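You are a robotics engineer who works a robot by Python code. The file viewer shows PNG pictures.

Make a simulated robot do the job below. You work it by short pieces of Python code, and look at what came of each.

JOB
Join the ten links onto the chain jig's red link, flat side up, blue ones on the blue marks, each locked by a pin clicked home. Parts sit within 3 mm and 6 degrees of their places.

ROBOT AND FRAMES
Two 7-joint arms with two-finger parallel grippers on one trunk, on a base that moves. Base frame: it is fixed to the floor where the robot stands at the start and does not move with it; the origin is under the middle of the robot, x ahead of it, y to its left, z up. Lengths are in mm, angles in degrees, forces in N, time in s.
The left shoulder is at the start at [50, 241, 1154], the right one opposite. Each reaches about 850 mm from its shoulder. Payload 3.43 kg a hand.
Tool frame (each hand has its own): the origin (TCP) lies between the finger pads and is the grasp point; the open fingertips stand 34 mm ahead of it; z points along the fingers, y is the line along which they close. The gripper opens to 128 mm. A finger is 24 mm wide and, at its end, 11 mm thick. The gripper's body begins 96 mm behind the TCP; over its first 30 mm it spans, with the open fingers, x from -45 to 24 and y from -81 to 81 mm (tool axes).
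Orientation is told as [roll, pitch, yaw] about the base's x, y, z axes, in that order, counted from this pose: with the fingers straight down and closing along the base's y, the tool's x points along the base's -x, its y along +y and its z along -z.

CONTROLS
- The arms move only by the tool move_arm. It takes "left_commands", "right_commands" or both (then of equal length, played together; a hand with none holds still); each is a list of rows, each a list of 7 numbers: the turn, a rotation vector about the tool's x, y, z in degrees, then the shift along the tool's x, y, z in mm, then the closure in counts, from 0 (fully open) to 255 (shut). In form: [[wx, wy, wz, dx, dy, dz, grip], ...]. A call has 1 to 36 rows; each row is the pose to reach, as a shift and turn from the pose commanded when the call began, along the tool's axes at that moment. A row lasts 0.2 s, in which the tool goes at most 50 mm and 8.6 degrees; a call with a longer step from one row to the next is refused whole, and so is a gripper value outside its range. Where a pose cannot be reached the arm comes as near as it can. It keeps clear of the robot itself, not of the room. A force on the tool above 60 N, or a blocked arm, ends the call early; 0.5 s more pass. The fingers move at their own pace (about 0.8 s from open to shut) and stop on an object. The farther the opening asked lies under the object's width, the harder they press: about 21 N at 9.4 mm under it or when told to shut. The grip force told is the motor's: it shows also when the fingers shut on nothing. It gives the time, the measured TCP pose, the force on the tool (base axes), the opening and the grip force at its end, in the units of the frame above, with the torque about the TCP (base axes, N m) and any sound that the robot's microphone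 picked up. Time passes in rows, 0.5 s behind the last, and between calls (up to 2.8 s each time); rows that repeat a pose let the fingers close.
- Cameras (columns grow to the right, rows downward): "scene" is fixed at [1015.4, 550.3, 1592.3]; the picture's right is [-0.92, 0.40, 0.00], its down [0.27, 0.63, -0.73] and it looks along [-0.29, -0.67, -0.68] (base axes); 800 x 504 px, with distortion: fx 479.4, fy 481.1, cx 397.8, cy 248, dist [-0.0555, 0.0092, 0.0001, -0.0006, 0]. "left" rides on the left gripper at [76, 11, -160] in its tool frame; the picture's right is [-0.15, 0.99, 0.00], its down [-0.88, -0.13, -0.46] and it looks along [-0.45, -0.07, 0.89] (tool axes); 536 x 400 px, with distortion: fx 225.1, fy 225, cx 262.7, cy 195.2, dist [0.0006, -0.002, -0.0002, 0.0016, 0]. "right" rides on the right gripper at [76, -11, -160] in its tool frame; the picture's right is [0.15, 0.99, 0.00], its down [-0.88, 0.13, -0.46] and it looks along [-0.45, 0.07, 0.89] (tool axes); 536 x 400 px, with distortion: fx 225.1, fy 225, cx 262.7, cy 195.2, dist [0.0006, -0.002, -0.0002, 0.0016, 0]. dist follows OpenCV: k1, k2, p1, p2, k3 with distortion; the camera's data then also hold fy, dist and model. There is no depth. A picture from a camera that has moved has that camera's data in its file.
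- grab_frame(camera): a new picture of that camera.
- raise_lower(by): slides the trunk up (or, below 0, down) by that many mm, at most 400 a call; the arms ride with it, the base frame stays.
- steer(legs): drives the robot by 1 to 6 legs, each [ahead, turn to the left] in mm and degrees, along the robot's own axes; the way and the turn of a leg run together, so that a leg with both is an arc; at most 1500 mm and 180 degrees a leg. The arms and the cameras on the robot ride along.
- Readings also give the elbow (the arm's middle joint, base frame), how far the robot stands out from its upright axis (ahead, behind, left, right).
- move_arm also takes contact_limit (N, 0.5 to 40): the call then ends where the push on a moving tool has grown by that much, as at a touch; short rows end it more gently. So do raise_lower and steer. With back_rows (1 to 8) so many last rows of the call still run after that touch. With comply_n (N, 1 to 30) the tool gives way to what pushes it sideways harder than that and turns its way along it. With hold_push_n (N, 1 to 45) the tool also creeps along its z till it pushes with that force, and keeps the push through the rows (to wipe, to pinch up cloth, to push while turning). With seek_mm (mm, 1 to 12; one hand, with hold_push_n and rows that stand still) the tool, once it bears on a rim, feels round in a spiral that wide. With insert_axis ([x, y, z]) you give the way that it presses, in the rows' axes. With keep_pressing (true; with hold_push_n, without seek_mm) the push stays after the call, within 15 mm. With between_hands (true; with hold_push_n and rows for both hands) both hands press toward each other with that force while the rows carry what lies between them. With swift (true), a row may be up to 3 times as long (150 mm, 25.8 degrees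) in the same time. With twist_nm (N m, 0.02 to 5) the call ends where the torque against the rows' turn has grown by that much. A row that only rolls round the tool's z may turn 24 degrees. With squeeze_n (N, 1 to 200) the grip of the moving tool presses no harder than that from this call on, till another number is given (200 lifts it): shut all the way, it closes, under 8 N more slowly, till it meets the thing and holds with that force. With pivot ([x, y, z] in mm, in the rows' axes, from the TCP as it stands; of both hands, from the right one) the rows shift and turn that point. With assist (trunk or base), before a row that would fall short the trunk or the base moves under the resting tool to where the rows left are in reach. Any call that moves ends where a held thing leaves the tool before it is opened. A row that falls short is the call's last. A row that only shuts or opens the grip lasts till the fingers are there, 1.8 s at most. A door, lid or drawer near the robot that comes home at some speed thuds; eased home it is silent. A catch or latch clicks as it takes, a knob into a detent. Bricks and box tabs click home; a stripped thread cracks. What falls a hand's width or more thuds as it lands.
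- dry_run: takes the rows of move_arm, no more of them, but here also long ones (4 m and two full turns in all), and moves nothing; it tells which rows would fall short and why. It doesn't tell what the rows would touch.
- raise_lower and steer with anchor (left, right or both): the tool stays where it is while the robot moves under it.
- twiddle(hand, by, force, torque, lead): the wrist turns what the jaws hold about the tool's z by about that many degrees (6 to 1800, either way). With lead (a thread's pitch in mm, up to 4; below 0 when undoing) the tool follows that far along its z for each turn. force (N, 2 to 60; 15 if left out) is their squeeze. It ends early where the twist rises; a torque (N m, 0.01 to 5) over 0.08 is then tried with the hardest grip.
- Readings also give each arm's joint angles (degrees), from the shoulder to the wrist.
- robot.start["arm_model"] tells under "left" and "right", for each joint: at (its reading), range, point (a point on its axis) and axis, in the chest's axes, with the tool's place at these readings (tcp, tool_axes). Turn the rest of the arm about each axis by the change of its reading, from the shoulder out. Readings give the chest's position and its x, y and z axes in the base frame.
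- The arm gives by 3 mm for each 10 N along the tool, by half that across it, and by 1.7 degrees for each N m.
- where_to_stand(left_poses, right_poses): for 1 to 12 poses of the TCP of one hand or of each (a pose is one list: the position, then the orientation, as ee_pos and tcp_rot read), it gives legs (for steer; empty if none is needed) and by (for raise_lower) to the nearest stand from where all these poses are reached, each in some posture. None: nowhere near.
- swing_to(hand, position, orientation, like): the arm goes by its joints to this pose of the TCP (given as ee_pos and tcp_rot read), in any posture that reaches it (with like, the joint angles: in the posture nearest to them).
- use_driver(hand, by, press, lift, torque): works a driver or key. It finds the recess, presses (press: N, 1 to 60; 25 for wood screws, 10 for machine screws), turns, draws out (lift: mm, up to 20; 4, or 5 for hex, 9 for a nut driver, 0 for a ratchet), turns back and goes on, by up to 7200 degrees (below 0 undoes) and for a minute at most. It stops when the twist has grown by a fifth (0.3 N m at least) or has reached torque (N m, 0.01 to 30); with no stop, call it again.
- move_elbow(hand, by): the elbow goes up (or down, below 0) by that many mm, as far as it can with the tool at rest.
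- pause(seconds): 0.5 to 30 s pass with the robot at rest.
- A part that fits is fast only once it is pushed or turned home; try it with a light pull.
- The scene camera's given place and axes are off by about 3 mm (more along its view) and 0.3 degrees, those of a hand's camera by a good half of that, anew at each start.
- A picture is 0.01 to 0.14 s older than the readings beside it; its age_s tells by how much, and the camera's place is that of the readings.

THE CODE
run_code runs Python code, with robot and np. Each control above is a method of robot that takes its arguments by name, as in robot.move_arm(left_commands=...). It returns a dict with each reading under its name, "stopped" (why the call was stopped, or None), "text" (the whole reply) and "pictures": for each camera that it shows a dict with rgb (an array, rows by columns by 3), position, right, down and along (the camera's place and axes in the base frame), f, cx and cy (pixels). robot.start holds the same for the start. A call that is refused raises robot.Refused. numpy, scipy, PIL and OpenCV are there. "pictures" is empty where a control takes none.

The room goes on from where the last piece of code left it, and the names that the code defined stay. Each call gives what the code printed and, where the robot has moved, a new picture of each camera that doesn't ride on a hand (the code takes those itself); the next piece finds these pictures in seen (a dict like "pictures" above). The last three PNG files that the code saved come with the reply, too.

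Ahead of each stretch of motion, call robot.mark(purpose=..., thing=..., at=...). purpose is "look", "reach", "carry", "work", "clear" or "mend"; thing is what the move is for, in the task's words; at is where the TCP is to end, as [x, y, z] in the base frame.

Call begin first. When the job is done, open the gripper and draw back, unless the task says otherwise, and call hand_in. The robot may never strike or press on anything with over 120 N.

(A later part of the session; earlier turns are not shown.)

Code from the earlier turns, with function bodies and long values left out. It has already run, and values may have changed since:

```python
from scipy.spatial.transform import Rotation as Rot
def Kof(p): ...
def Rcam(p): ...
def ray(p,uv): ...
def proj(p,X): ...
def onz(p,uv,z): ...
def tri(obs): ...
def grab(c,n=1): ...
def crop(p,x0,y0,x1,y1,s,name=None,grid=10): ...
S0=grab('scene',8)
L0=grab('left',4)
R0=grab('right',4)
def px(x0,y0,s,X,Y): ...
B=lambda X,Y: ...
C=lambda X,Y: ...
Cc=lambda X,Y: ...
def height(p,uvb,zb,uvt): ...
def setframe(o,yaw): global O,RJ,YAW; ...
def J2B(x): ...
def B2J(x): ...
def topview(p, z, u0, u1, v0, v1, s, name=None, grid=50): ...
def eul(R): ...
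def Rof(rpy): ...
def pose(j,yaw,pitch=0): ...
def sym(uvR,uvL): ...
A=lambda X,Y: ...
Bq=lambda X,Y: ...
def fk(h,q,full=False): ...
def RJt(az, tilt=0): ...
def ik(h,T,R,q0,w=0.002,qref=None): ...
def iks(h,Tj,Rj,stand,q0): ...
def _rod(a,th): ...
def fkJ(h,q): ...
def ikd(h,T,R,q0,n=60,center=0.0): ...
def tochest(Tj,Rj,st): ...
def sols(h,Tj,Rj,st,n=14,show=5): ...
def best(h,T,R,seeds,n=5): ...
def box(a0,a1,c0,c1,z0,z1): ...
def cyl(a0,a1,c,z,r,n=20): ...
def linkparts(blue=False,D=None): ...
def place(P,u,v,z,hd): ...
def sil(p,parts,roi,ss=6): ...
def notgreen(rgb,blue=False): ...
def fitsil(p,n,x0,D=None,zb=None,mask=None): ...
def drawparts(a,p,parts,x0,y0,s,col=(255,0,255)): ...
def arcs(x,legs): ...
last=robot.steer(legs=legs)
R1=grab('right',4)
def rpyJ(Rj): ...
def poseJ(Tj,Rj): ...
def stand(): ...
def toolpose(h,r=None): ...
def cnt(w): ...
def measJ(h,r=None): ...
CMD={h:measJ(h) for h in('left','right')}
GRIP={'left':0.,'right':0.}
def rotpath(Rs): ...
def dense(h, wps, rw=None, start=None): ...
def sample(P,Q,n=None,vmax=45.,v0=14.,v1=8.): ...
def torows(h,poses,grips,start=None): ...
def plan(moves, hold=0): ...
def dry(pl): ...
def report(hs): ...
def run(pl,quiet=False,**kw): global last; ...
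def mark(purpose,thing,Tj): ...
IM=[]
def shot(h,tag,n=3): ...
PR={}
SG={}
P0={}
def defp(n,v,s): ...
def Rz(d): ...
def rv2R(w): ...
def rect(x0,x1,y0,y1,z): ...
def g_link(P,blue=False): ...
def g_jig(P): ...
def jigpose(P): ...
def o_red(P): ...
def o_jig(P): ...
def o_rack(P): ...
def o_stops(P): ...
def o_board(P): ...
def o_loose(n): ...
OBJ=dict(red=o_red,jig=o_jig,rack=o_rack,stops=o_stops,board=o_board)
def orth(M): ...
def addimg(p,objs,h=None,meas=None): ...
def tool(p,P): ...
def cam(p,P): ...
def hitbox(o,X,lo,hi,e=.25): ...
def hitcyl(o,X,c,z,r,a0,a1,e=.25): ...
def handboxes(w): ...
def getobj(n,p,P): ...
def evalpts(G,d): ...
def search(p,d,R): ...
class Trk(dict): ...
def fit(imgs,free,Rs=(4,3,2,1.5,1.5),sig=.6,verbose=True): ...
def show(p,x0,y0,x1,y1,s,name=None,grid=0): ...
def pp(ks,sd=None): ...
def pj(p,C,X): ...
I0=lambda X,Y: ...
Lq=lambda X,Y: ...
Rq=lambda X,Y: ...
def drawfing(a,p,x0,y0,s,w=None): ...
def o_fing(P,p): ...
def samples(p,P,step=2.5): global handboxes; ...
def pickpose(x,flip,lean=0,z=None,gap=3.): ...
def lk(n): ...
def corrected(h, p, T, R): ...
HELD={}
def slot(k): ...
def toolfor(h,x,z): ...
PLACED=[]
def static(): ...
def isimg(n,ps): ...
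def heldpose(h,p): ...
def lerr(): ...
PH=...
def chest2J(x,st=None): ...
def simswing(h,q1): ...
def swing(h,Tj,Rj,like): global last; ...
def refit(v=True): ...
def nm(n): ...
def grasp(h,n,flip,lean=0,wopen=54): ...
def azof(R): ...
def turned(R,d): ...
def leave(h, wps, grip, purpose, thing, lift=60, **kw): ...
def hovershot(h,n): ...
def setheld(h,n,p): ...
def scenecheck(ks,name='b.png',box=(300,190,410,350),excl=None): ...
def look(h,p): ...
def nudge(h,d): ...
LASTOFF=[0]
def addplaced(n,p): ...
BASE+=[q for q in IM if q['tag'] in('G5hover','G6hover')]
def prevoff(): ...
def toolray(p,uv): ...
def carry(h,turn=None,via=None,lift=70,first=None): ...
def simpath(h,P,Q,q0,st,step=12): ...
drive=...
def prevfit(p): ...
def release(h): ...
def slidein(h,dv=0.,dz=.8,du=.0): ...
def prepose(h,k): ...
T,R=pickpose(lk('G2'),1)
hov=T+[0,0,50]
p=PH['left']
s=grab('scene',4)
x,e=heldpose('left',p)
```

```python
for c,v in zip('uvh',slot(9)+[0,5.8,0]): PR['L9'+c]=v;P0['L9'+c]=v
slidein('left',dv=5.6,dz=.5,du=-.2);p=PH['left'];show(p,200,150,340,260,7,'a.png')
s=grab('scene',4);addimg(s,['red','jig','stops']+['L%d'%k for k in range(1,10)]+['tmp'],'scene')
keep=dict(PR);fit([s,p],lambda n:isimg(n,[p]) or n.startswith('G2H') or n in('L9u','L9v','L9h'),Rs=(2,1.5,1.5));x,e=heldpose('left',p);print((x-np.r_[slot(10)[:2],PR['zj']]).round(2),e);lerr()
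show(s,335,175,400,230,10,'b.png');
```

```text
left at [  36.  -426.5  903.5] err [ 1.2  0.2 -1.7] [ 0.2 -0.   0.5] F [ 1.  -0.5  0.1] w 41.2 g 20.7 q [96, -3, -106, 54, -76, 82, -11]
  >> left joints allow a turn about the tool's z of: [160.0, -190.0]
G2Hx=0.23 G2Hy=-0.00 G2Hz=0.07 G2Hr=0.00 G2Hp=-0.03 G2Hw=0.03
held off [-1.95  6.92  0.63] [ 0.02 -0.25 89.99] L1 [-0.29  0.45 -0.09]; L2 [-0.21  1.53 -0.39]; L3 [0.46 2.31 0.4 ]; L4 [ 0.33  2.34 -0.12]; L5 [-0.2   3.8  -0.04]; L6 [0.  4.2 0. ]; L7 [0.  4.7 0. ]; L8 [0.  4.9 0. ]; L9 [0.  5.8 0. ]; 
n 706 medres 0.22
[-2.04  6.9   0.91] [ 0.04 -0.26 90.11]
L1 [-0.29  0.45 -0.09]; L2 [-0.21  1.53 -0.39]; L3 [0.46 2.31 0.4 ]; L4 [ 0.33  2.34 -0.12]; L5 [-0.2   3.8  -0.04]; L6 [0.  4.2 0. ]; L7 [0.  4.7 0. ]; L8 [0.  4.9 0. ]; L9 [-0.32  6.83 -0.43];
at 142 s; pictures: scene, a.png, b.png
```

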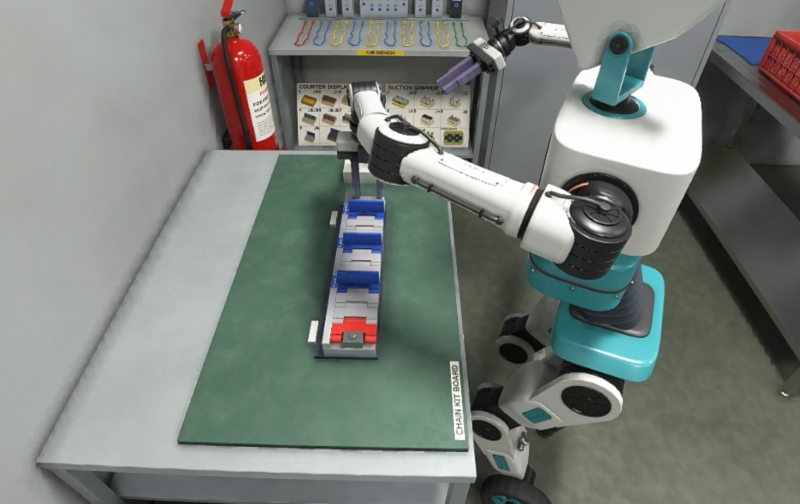

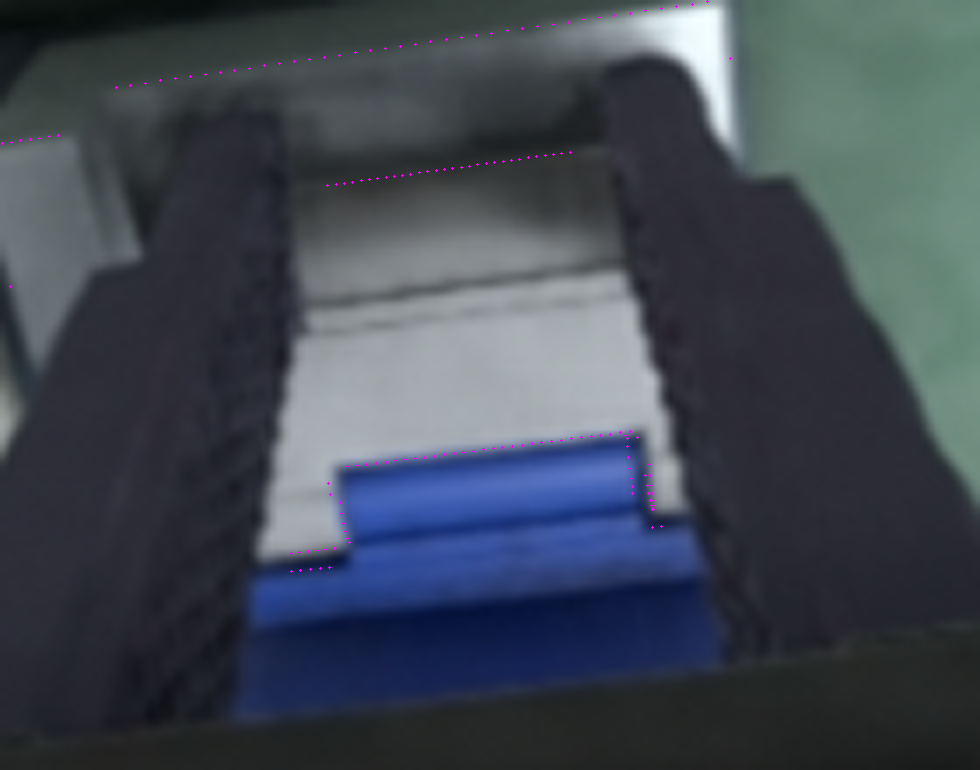

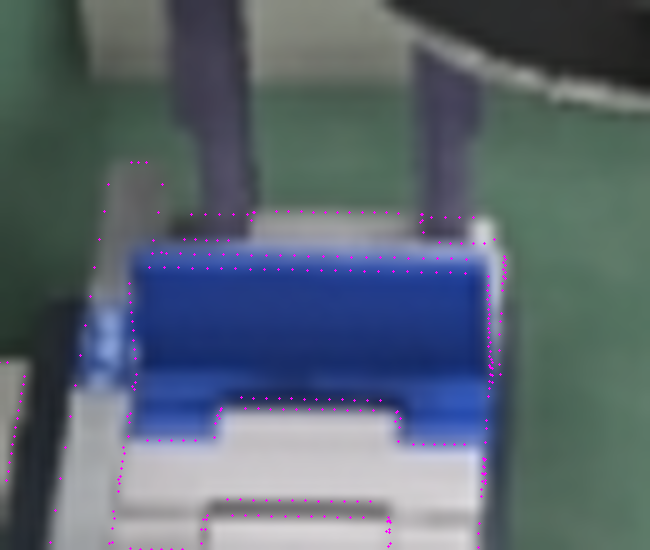

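```python
def release(h):
    Tc,Rc=CMD[h];T=Tc+[1.7,0,-.4];LASTOFF[0]=6.9;return [(T,Rc),(T,Rc)],[255.,cnt(51)]
st=stand();park=chest2J(np.array([470,330,0.]));park[2]=1030;print(park)
if leave('left',[(park,RJt(-60))],cnt(58),'clear','grey link',lift=90):
    s0=np.array(stand()[:3]);leg=[[-168.,float(-s0[2])]];print(arcs(s0,leg))
    mark('reach','pins',[-112,-590,1010]);drive(leg)
    p=shot('right','rackpark');addimg(p,static()+['fing']);crop(p,0,0,536,280,2.5,'a.png',50)
```

```text
[ 113.16  -74.55 1030.  ]
dry(15 rows): every row is in reach
left at [ 111.9  -74.8 1028.4] err [-1.3 -0.3 -1.6] [-0.3 -0.2  0.1] F [ 0.1 -0.9 -0.7] w 57.8 g 0.1 q [118, 57, -108, 95, -75, 95, 1]
  >> left joints allow a turn about the tool's z of: [170.0, -170.0]
[-614.13 -145.12    0.  ]
stopped None [-613.6 -145.7   -0.  1153.6]
left at [-144.5  185.9 1029.4] err [0. 0. 0.] [0. 0. 0.] F [ 0.5  0.8 -0.1] w 57.8 g 0.0 q [118, 57, -108, 95, -75, 95, 1]
right at [-110.  -591.5 1009.8] err [0. 0. 0.] [0. 0. 0.] F [-1.5 -0.7 -0.2] w 33.9 g 0.0 q [100, 92, -104, 88, -35, 52, -71]
at 148 s; pictures: scene, a.png
```

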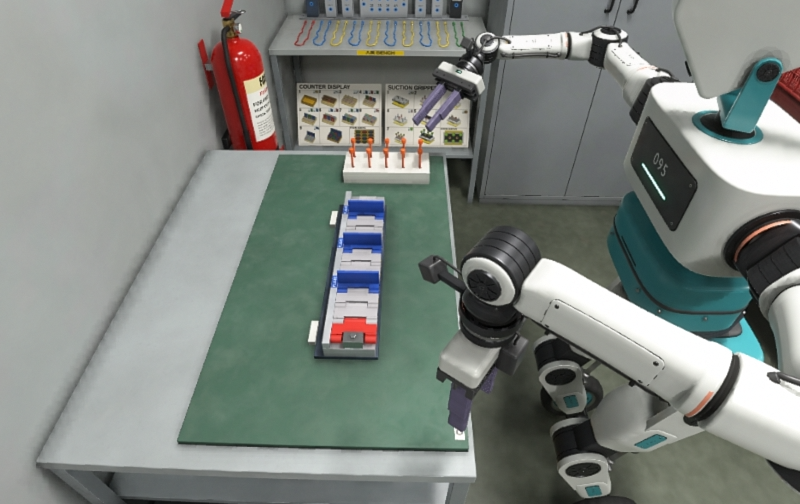

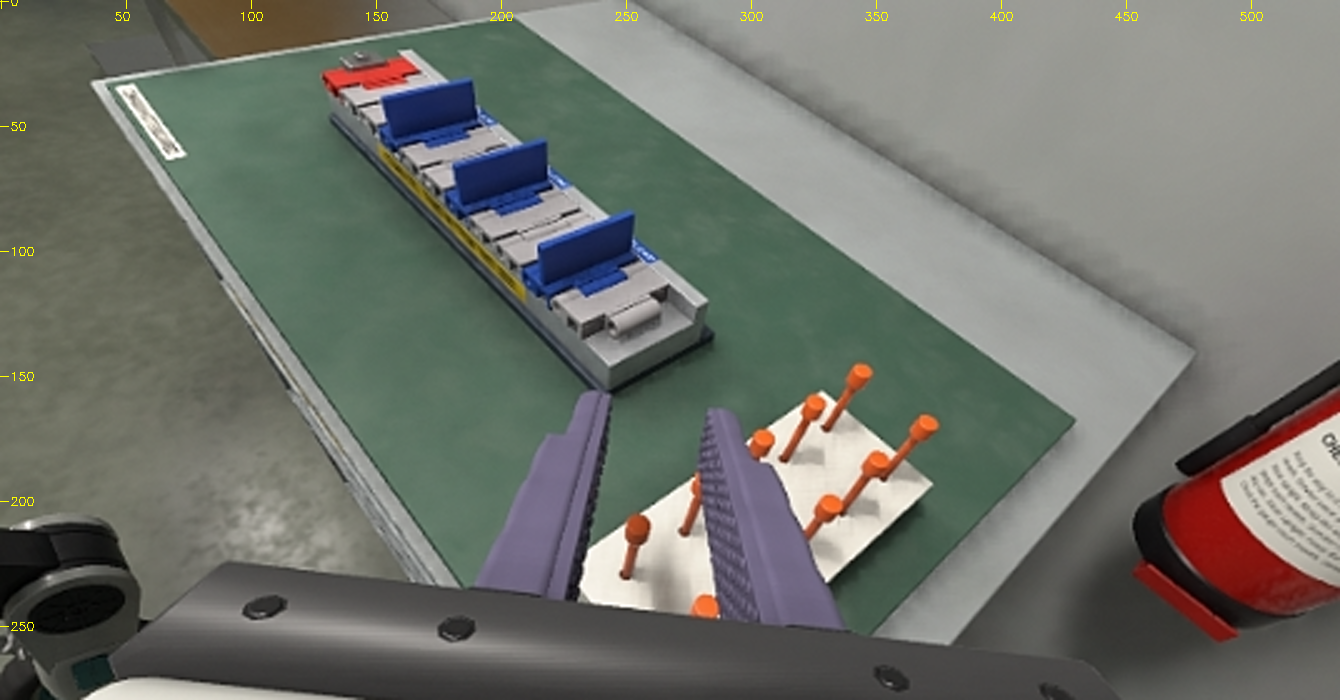

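```python
for n,v,s in (('ps',3,.7),('ph',7,1),('hl',14,3),('pz',906,4),('Ls',82,5),('gu',23.2,3),('gdu',46,1),('gv',0,3),('gdv',50,2)): defp(n,v,s)
def g_pin(P,L=None): return [],[(0,0,P['ph'],-P['hl'],0,0),(0,0,P['ps'],1.5,P['Ls']-8 if L is None else L,0)],[]
PINS=[(i,j) for j in(0,1) for i in range(5)]
def pn(i,j): return 'P%d%d'%(j,i)
RDOWN=np.array([[1.,0,0],[0,0,1],[0,-1,0]])
def o_pin(i,j):
    n=pn(i,j)
    for c in 'uv': defp(n+c,0,.5);defp(n+'l'+c,0,.6)
    def f(P):
        base=Rz(P['ky'])@[P['gu']+i*P['gdu']+P[n+'u'],P['gv']+(.5-j)*P['gdv']+P[n+'v'],0]+[P['ku'],P['kv'],P['kz']];R=rv2R([-P[n+'lv'],P[n+'lu'],0])@RDOWN;L=P['pz']-P['kz']
        return g_pin(P,L-2),(R,base-R[:,1]*L)
    return f
for i,j in PINS: OBJ[pn(i,j)]=o_pin(i,j)
# shaft ends are not real edges: drop their circle samples
_s2=samples
def samples(p,P,step=2.5):
    out=_s2(p,P,step)
    for n,d in out.items():
        if n[0]=='P':
            k=~((d['c']==1)&((d['s']==0)|(d['s']==1)));k&=~((d['c']==0)&(d['s']==1)&False)
            for f in('c','a','s','uv','nr'): d[f]=d[f][k]
    return {n:d for n,d in out.items() if len(d['uv'])}
RACKP=[pn(*ij) for ij in PINS]
byt=lambda t:[q for q in IM if q['tag']==t][-1]
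PIM=[S0,L0,R0,R1,byt('G6hover'),byt('G7hover'),byt('B3hover'),byt('rackpark')]
for q in PIM: q['objs']=[o for o in q['objs'] if o[0]!='P' and o[0]!='L']+RACKP
BASE.append(PIM[-1])
pinpar=lambda n:n[0]=='P' or n in('ps','ph','hl','pz','gu','gdu','gv','gdv')
fit(PIM,lambda n:n in('pz','gu','gv','gdv') or isimg(n,[PIM[-1]]),Rs=(4,3,2))
sd=fit(BASE,lambda n:True,Rs=(2.5,2,1.5,1.5))
pp('ps ph hl pz gu gdu gv gdv kz ku kv zb zj r H W p'.split(),sd)
for c in('right',): pp([c+str(i) for i in range(6)],sd)
for n in RACKP: pp([n+c for c in('u','v','lu','lv')])
show(byt('G6hover'),380,40,536,170,7,'a.png');show(PIM[-1],225,135,390,260,7,'b.png');
```

```text
n 4904 medres 0.22
n 8414 medres 0.15
ps=2.73(0.03) ph=5.78(0.03) hl=18.32(0.26) pz=903.45(0.42) gu=25.41(0.34) gdu=45.13(0.13) gv=-0.11(0.19) gdv=49.76(0.35) kz=866.32(0.34) ku=-118.18(0.29) kv=-597.53(0.27) zb=831.06(0.34) zj=866.05(0.33) r=7.79(0.03) H=15.35(0.08) W=82.71(0.07) p=38.13(0.03)
right0=-0.12(0.17) right1=0.20(0.12) right2=-1.86(0.35) right3=-0.20(0.04) right4=0.06(0.03) right5=0.05(0.03)
P00u=0.62 P00v=-0.19 P00lu=1.18 P00lv=0.08
P01u=0.51 P01v=-0.08 P01lu=0.96 P01lv=0.29
P02u=0.37 P02v=0.14 P02lu=0.95 P02lv=0.35
P03u=0.16 P03v=0.07 P03lu=1.25 P03lv=0.15
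P04u=0.13 P04v=0.04 P04lu=1.01 P04lv=0.32
P10u=-0.35 P10v=-0.01 P10lu=-0.02 P10lv=0.20
P11u=-0.54 P11v=-0.53 P11lu=-0.37 P11lv=-0.30
P12u=-0.47 P12v=-0.13 P12lu=-0.19 P12lv=0.05
P13u=-0.50 P13v=0.69 P13lu=-0.18 P13lv=1.36
P14u=0.13 P14v=-0.00 P14lu=1.06 P14lv=0.36
at 148 s; pictures: a.png, b.png
```

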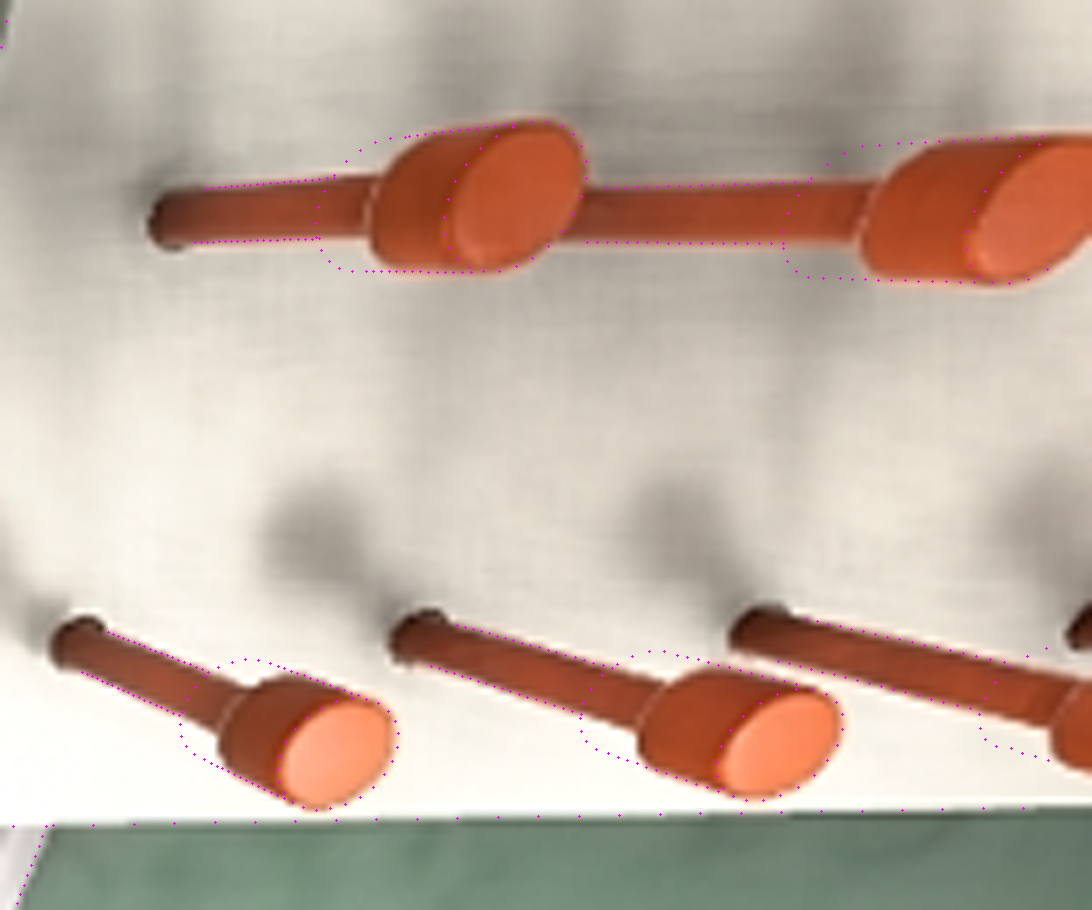

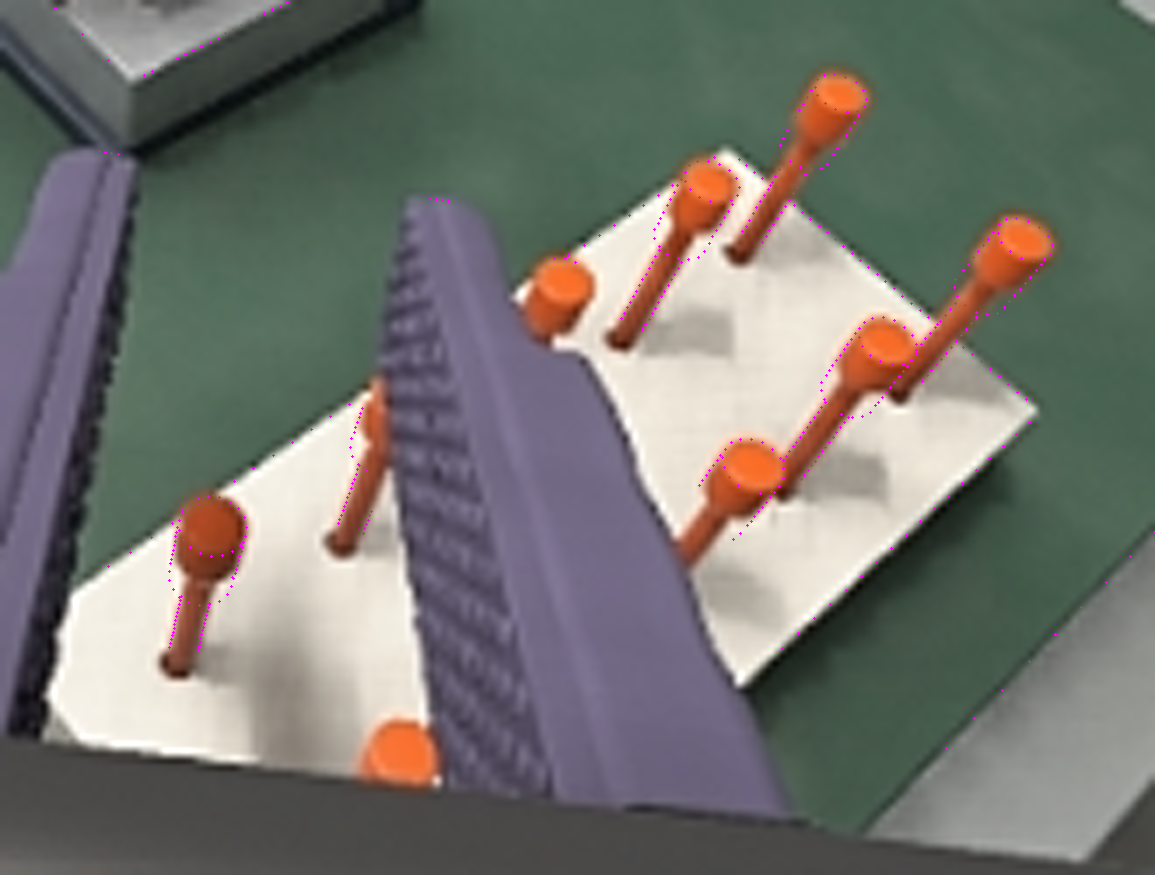

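```python
PR['pz']=P0['pz']=910.5;PR['hl']=P0['hl']=11.3
for n in RACKP: SG[n+'lu']=SG[n+'lv']=1.
sd=fit(BASE,lambda n:True,Rs=(2,1.5,1.5))
pp('ps ph hl pz gu gdu gv gdv kz ku kv zb zj r H W p'.split(),sd)
for n in RACKP: pp([n+c for c in('u','v','lu','lv')])
show(byt('G6hover'),380,40,536,170,6,'a.png');crop(PIM[-1],120,20,290,160,7,'b.png',0);
```

```text
n 8614 medres 0.14
ps=2.75(0.02) ph=5.86(0.03) hl=9.78(0.15) pz=911.94(0.36) gu=25.40(0.35) gdu=45.11(0.13) gv=-0.15(0.19) gdv=49.84(0.36) kz=866.29(0.34) ku=-118.17(0.29) kv=-597.57(0.27) zb=831.05(0.34) zj=866.03(0.33) r=7.79(0.03) H=15.35(0.08) W=82.71(0.07) p=38.13(0.03)
P00u=0.43 P00v=-0.26 P00lu=1.49 P00lv=0.26
P01u=0.45 P01v=-0.08 P01lu=1.25 P01lv=0.41
P02u=0.30 P02v=0.15 P02lu=1.20 P02lv=0.41
P03u=0.13 P03v=0.10 P03lu=1.44 P03lv=0.12
P04u=0.07 P04v=0.08 P04lu=1.32 P04lv=0.27
P10u=-0.22 P10v=-0.04 P10lu=-0.05 P10lv=0.27
P11u=-0.41 P11v=-0.62 P11lu=-0.00 P11lv=-1.20
P12u=-0.40 P12v=-0.13 P12lu=-0.22 P12lv=0.03
P13u=-0.41 P13v=0.71 P13lu=-0.18 P13lv=1.47
P14u=0.12 P14v=0.08 P14lu=1.28 P14lv=0.37
at 148 s; pictures: a.png, b.png
```

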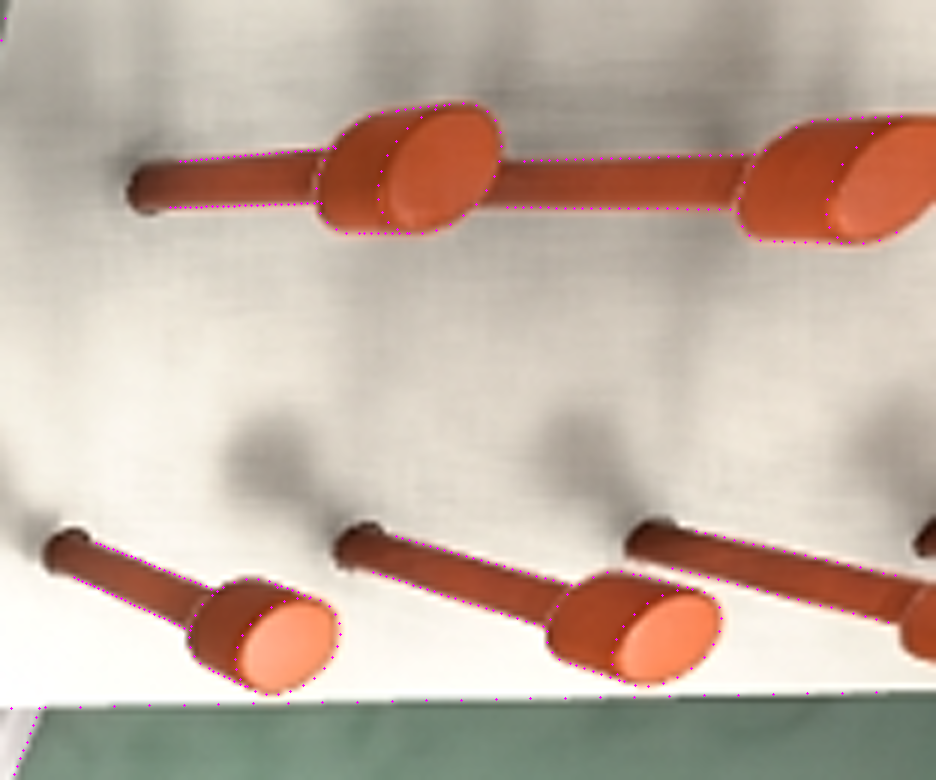

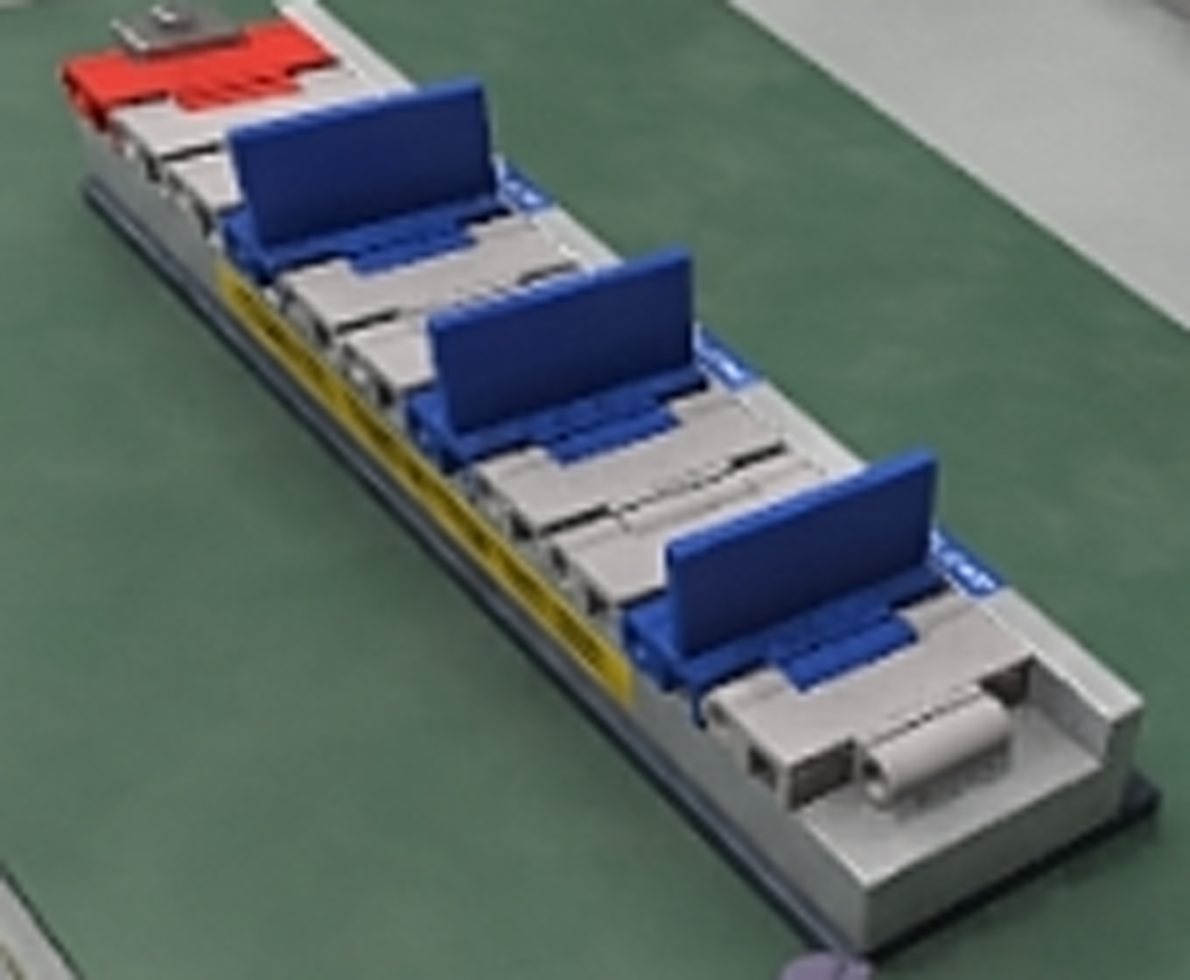

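```python
TH=30.
def pinpose(n):
    G,(R,t)=OBJ[n](PR);return t,R[:,1]
def pinpick(n,psi,back=1.6,side=1.5):
    t,ax=pinpose(n);R=RJt(psi,90-TH);d=np.array([np.cos(np.radians(psi)),np.sin(np.radians(psi)),0])
    corner=t+[0,0,back]+side*d
    return corner-34*R[:,2]+12*R[:,0],R
def sync(h,p): CMD[h]=tool(p,PR);p['cmd']=CMD[h]
sync('right',PIM[-1])
def static(): return ['red','jig','rack','stops','board']+['L%d'%k for k in range(1,len(PLACED)+1)]+RACKP+['I%d'%k for k in range(1,len(PINNED)+1)]
PINNED=[]
def pinhover(n,psi):
    T,R=pinpick(n,psi);d=np.array([np.cos(np.radians(psi)),np.sin(np.radians(psi)),0]);return T+[0,0,17]-8*d,R
def rackshot(n):
    p=shot('right',n+'hover');addimg(p,['rack','board','jig']+RACKP+['fing']);PH['right']=p
    fit([p],lambda k:isimg(k,[p]),Rs=(3,2,1.5));print('tool vs cmd',(tool(p,PR)[0]-p['cmd'][0]).round(1));sync('right',p);return p
hov,R=pinhover('P00',45)
pl=plan({'right':dict(wps=[(hov,R)],grip=cnt(26),v1=5)})
if 'every row' in dry(pl):
    mark('reach','pin',hov);run(pl);p=rackshot('P00');show(p,170,60,420,260,4.5,'a.png')
```

```text
dry(3 rows): every row is in reach
right at [-112.1 -593.5  958.8] err [0.2 0.6 0.9] [-0.1 -0.2  0. ] F [-0.1  0.5  0.1] w 25.8 g 0.0 q [94, 90, -108, 86, -27, 48, -82]
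  >> right joints allow a turn about the tool's z of: [250.0, -90.0]
n 614 medres 0.13
tool vs cmd [-0.3  0.2  0. ]
at 149 s; pictures: scene, a.png
```

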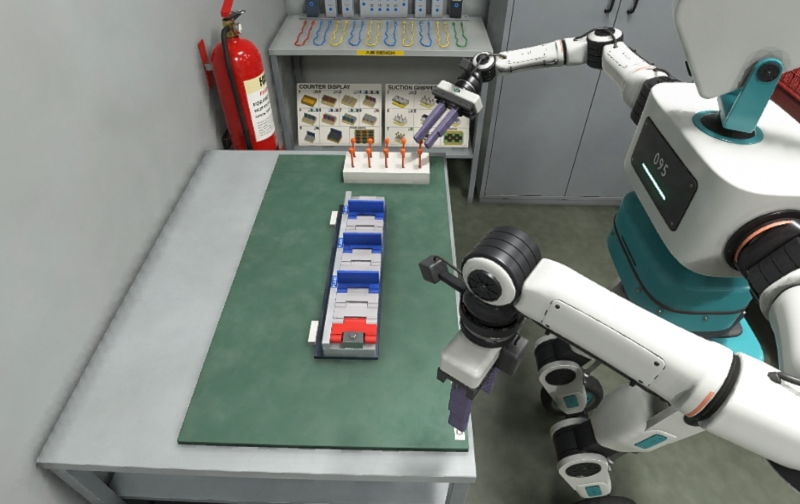

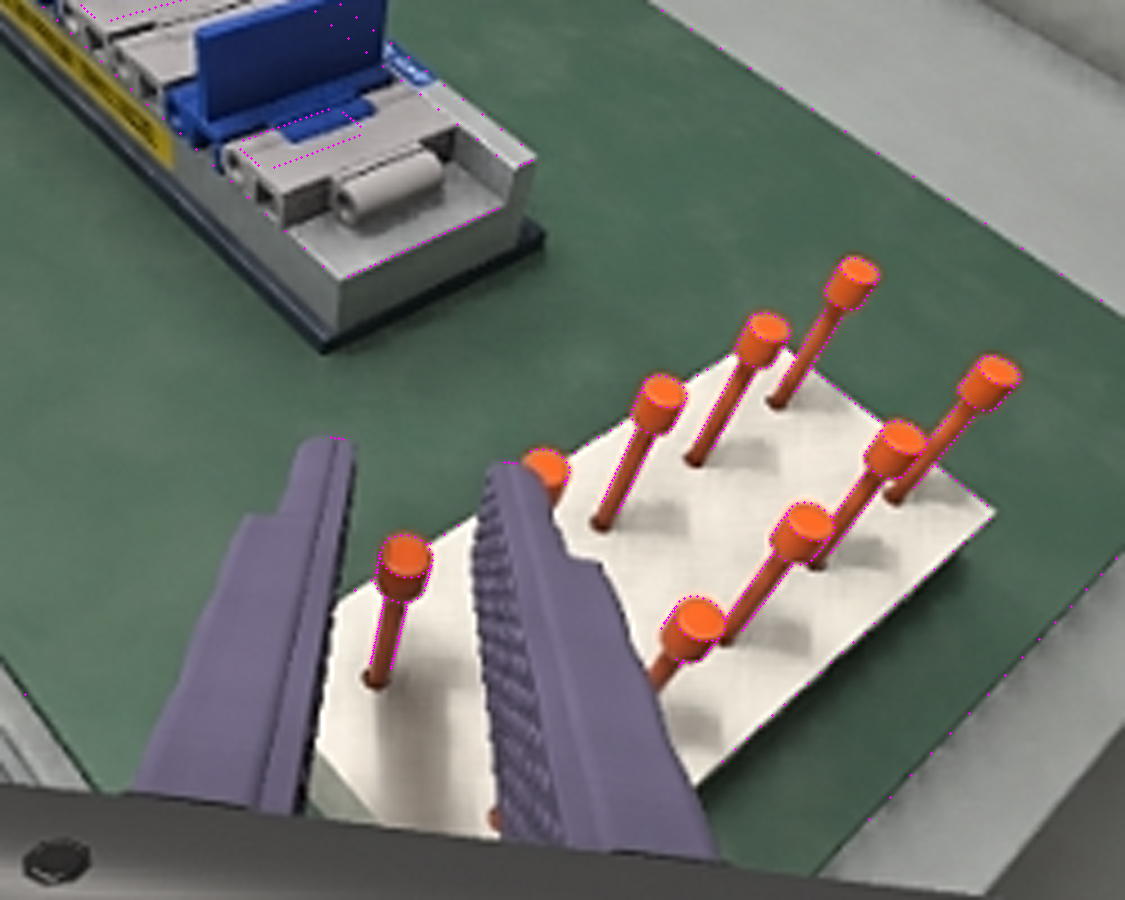

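```python
def pinpick(n,psi,back=1.6,side=1.5):
    t,ax=pinpose(n);R=RJt(psi,90-TH);d=np.array([np.cos(np.radians(psi)),np.sin(np.radians(psi)),0]);l=np.array([-d[1],d[0],0])
    j,i=int(n[1]),int(n[2]);g=Rz(PR['ky'])@[PR['gu']+i*PR['gdu'],PR['gv']+(.5-j)*PR['gdv'],0]+[PR['ku'],PR['kv'],0]
    corner=t+[0,0,back]+side*d+.8*l*((g-t)@l)
    return corner-34*R[:,2]+12*R[:,0],R
def pindown(n,psi):
    T,R=pinpick(n,psi);mark('reach','pin',T)
    run(plan({'right':dict(wps=[(T,R)],vmax=8,v0=5,v1=2,grip=cnt(22))}))
    p=rackshot(n);e=tool(p,PR)[0]-T;d=np.array([np.cos(np.radians(psi)),np.sin(np.radians(psi)),0]);print('off: along %.1f lat %.1f z %.1f'%(e@d,e@[-d[1],d[0],0],e[2]));return T,R,e
T,R,e=pindown('P00',45);show(PH['right'],200,130,340,250,8,'a.png');
```

```text
right at [-108.  -587.9  943.4] err [-0.7 -0.2  2.5] [0.  0.3 0. ] F [-0.  -0.4  0.7] w 21.9 g 0.1 q [92, 88, -109, 85, -24, 46, -84]
  >> right joints allow a turn about the tool's z of: [250.0, -80.0]
n 658 medres 0.13
tool vs cmd [-0.8 -0.4  0.5]
off: along -0.9 lat 0.2 z 0.5
at 150 s; pictures: scene, a.png
```

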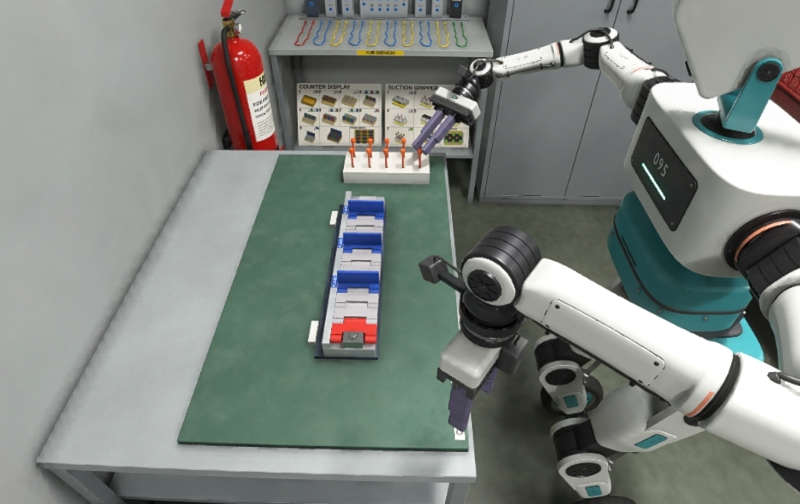

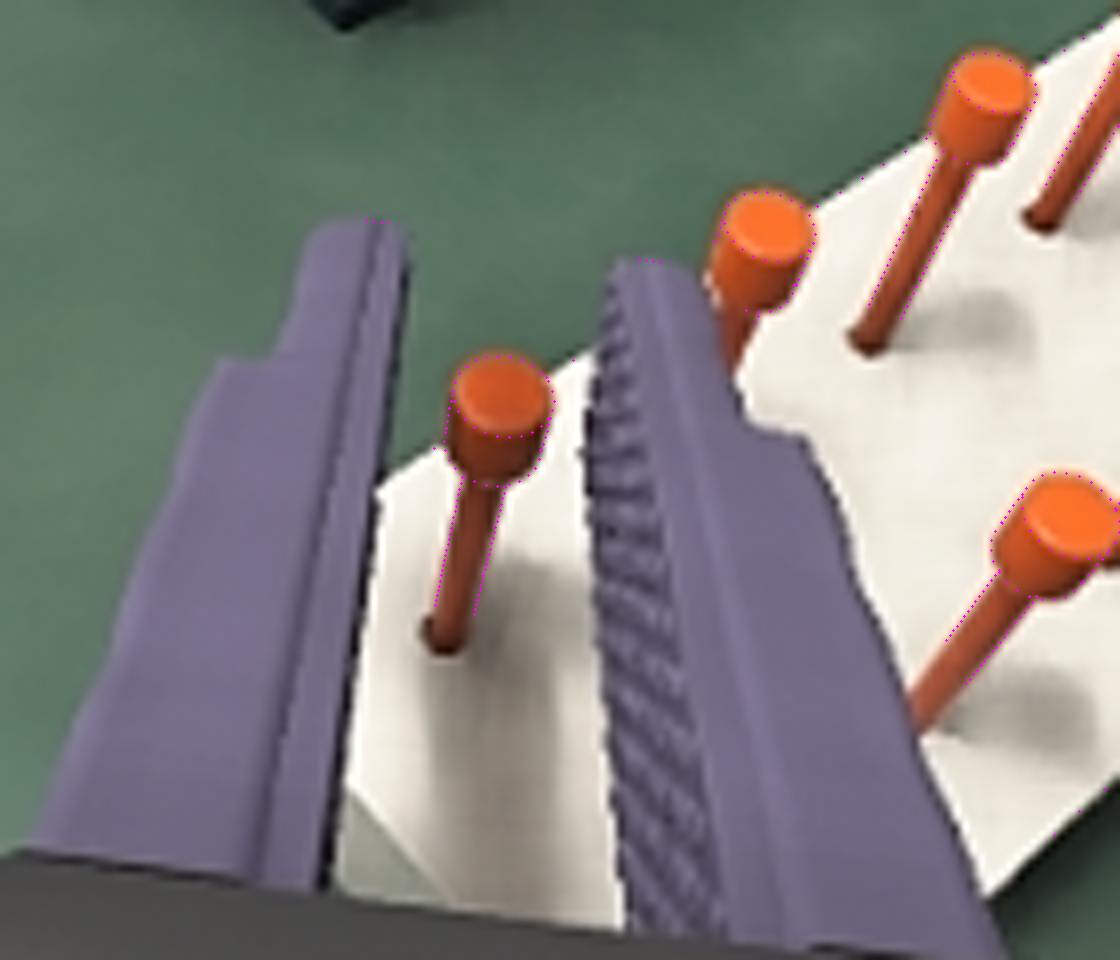

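```python
def handboxes_(w):
    B=[((-50,-100,-140),(27,100,-94))]
    for s in(-1,1):
        for t,z1,z0,xx in((12.5,35.5,-12,13),(18,-8,-100,14)):
            lo,hi=sorted((s*(w/2-(1.5 if w>30 else -.1)),s*(w/2+t)));B.append(((-xx,lo,z0),(xx,hi,z1)))
    return B
_hb=handboxes=handboxes_
def pinclose(n,T,R,e):
    h='right';Tc,Rc=CMD[h];T2=Tc-.8*e+[0,0,-.3]
    run({h:([(T2,Rc),(T2,Rc)],[GRIP[h],255.])})
    p=shot(h,n+'grip');addimg(p,['rack','board','jig']+RACKP);PH[h]=p
    fit([p],lambda k:isimg(k,[p]) or k in(n+'lu',n+'lv'),Rs=(2,1.5,1.5),verbose=False)
    Tt,Rt=tool(p,PR);t,ax=pinpose(n);tl=Rt.T@(t-Tt);al=Rt.T@ax;print('in hand',tl.round(1),al.round(3))
    tl[1]=0;al[1]=0;al/=np.linalg.norm(al);x=np.array([0,1.,0]);R0_=np.stack([x,al,np.cross(x,al)],1)
    for c,s in zip('xyzpw',(.25,.6,.6,1.2,.6)): defp('PH'+n+c,0,s)
    def inh(P): return R0_@rv2R([P['PH'+n+'p'],0,P['PH'+n+'w']]),tl+R0_@[P['PH'+n+'x'],P['PH'+n+'y'],P['PH'+n+'z']]
    def f(P,q):
        T,R=tool(q,P);a,b=inh(P);return g_pin(P),(R@a,T+R@b)
    f.needs=1;OBJ['Pheld'+n]=f;HELD[h]=(n,inh);cn=R0_.T@(np.array([-12,0,34.])-tl);print('corner behind head underside %.1f, beside axis %.1f'%(-cn[1],cn[2]))
    ok=9<last['right_gripper_width']<13.5
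    if ok: RACKP.remove(n)
    return ok
if pinclose('P00',T,R,e):
    show(PH['right'],200,130,340,250,6,'b.png')
    Tc,Rc=CMD['right'];mark('carry','pin',Tc+[0,0,52])
    run(plan({'right':dict(wps=[(Tc+[0,0,52],Rc)],vmax=18,v0=6,v1=8)}))
    p=shot('right','lift');addimg(p,['rack','board','jig']+RACKP+['PheldP00']);show(p,200,130,340,260,8,'a.png');crop(grab('scene',4),395,95,455,175,10,'c.png')
```

```text
right at [-107.  -586.5  943. ] err [0.5 1.4 2.3] [-0.1  0.   0.1] F [-0.4 -0.3 -0.7] w 10.5 g 20.8 q [92, 88, -109, 85, -24, 46, -84]
  >> right joints allow a turn about the tool's z of: [250.0, -80.0]
in hand [-14.   -0.5  32.9] [-0.88  0.03  0.48]
corner behind head underside 1.2, beside axis 1.9
right at [-105.5 -586.3  993.4] err [2.  1.5 0.7] [-0.1 -0.1  0.1] F [-0.2  0.8 -0.4] w 10.5 g 20.5 q [96, 90, -103, 87, -33, 50, -73]
  >> right joints allow a turn about the tool's z of: [240.0, -90.0]
at 152 s; pictures: scene, b.png, a.png, c.png
```

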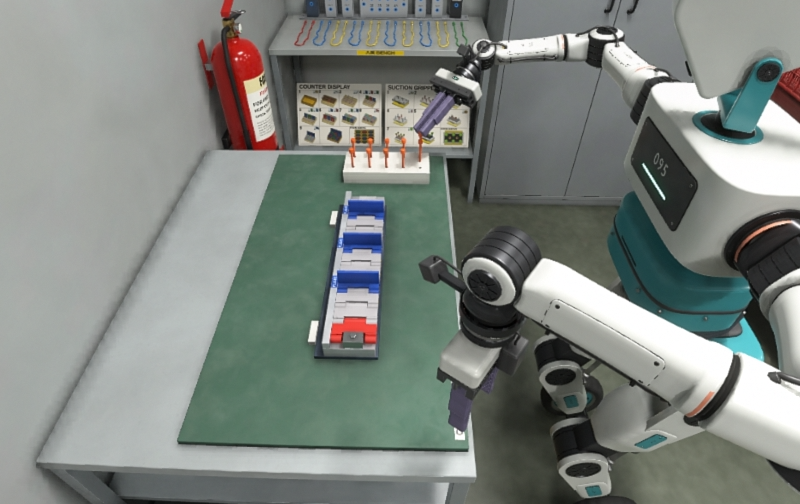

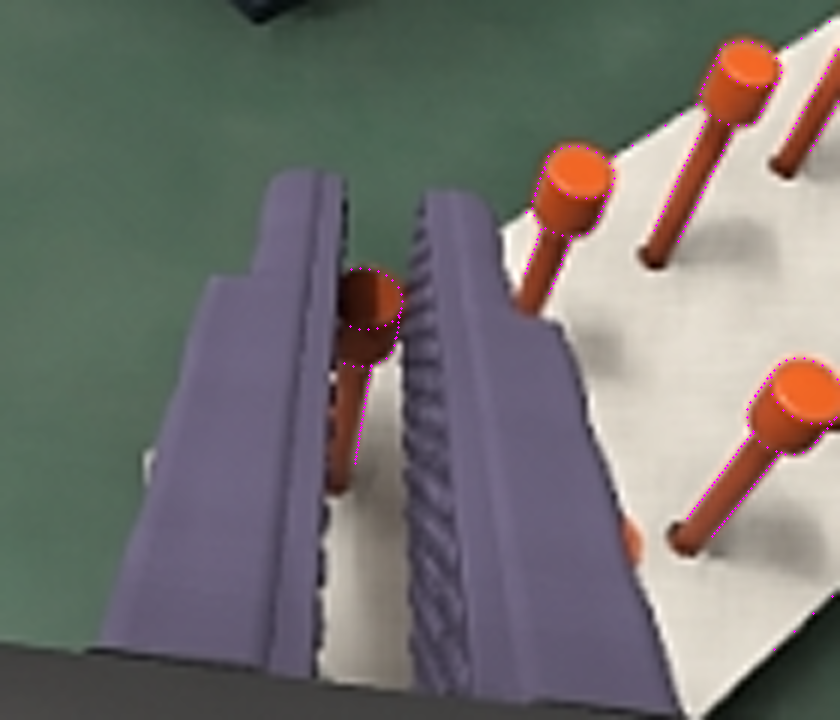

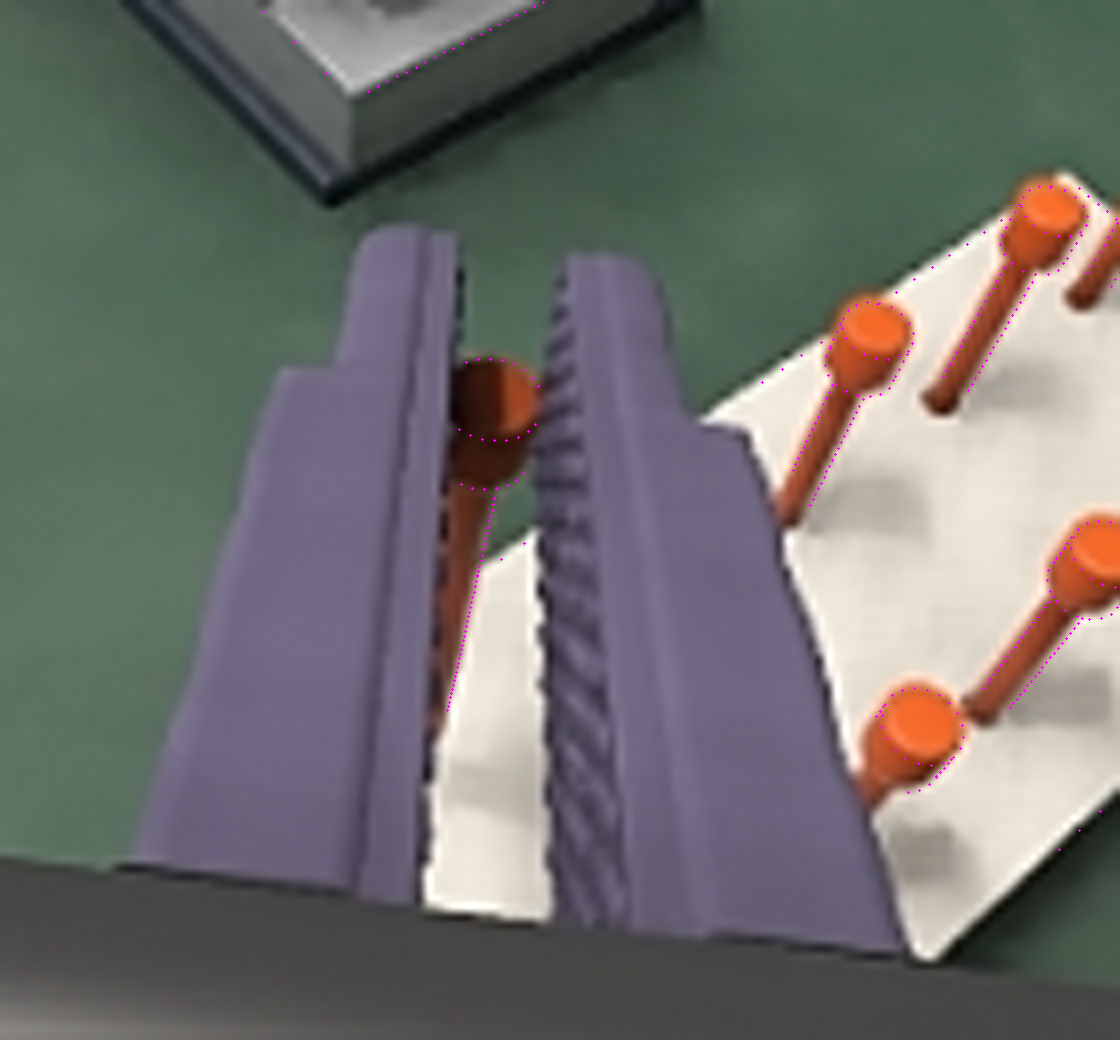

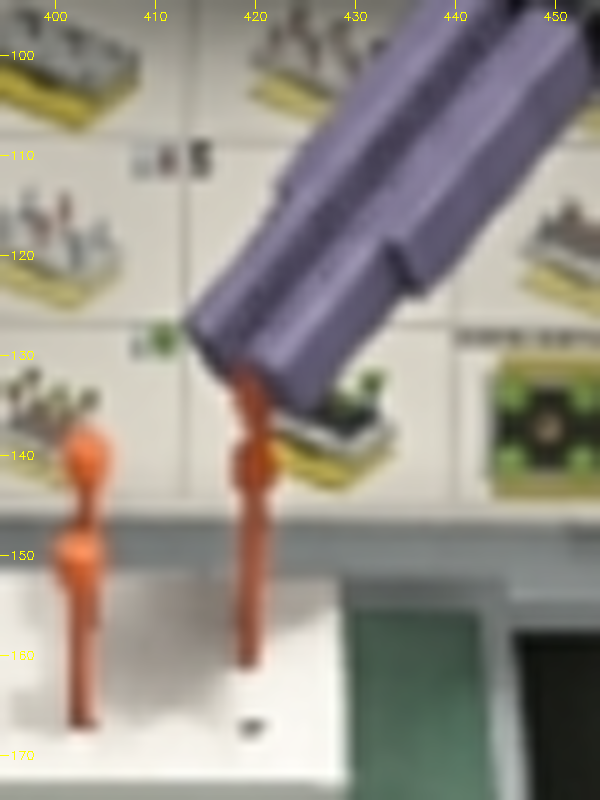

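```python
PR['Ls']=P0['Ls']=78.5
fit([p],lambda k:isimg(k,[p]),Rs=(3,2,1.5),verbose=False);sync('right',p)
def hole(k):
    x=lk('L%d'%k);return np.array([x[0],x[1],PR['zj']])+Rz(x[2])@[PR['p']/2,PR['W']/2,PR['H']/2]
def pintool(k,depth,off=(0,0),yaw=None):
    # tool pose with the pin's tip 'depth' inside hole k, pin level along the jig's u
    a,b=HELD['right'][1](PR);ax=a[:,1];Rn=RJt(180+(PR['jy'] if yaw is None else yaw),-TH);want=Rz(PR['jy'] if yaw is None else yaw)[:,0];cur=Rn@ax;w=np.cross(cur,want);R=rv2R(np.degrees(w))@Rn
    tip=hole(k)+want*depth+[0,off[0],off[1]];return tip-R@(b+ax*PR['Ls']),R
def clearance(pl,held=True):
    ps=pl['right'][0];pts=[np.array([x,y,z]) for x in(-12,12) for y in(-24,24) for z in(34,0,-50)]+[np.array([x,y,z]) for x in(-45,24) for y in(-81,81) for z in(-96,-126)]+[np.array([100,-11,-160.])]
    if held: a,b=HELD['right'][1](PR);pts+=[b+a[:,1]*s for s in np.linspace(10,PR['Ls'],6)]
    pts=np.array(pts);bx=[((-5,-450,800),(95,10,882)),((-119,-649,800),(113,-547,867)),((-170,-720,700),(400,220,832))]+[((-5,slot(k)[1]-5,860),(80,slot(k)[1]+10,914)) for k in(3,6,9)]
    for n in RACKP: t,_=pinpose(n);bx.append((t-[6,6,45],t+[6,6,10]))
    out=[]
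    for T,R in ps:
        X=pts@R.T+T;out.append(min(np.linalg.norm(np.maximum(0,np.maximum(np.array(lo)-X,X-np.array(hi))),axis=1).min() for lo,hi in bx))
    return np.round(out).astype(int)
def tohole(k,first=None):
    Tc,Rc=CMD['right'];T,R=pintool(k,-8);rv=Rot.from_matrix(Rc.T@R).as_rotvec();Rm=lambda f:Rc@Rot.from_rotvec(rv*f).as_matrix()
    wps=(first or [])+[(np.array([min(Tc[0],-60)*.5-65,min(Tc[1]+110,T[1]-45),1003]),Rm(.2)),(T+[-22,-25,32],Rm(.93)),(T,R)]
    return plan({'right':dict(wps=wps,v0=8,v1=5)})
pl=tohole(1);print(clearance(pl));dry(pl)
```

```text
[19 21 30 49 66 64 63 62 62 58 55 50 44 43 40 36 34 35 22 12  8]
dry(21 rows): every row is in reach
at 152 s; pictures: scene
```

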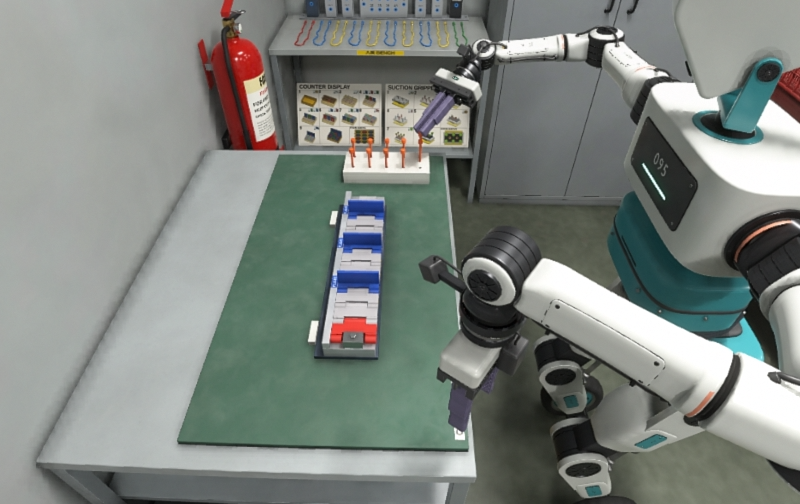

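```python
mark('carry','pin',pl['right'][0][-1][0]);run(pl)
p=shot('right','preins1');addimg(p,['red','jig','board']+['L%d'%k for k in range(1,11)]+['PheldP00']);PH['right']=p
show(p,100,150,460,270,3.7,'a.png');crop(p,215,170,300,255,12,'b.png',0)
s=grab('scene',4);crop(s,345,280,450,350,10,'c.png');
```

```text
right at [-122.1  -45.1  896.9] err [-2.9  0.6  1.2] [-0.2  0.1 -0.2] F [-0.7  0.3 -0.4] w 10.5 g 20.9 q [104, -9, -114, 85, -104, 68, -80]
  >> right joints allow a turn about the tool's z of: [280.0, -90.0]
at 156 s; pictures: scene, a.png, b.png, c.png
```

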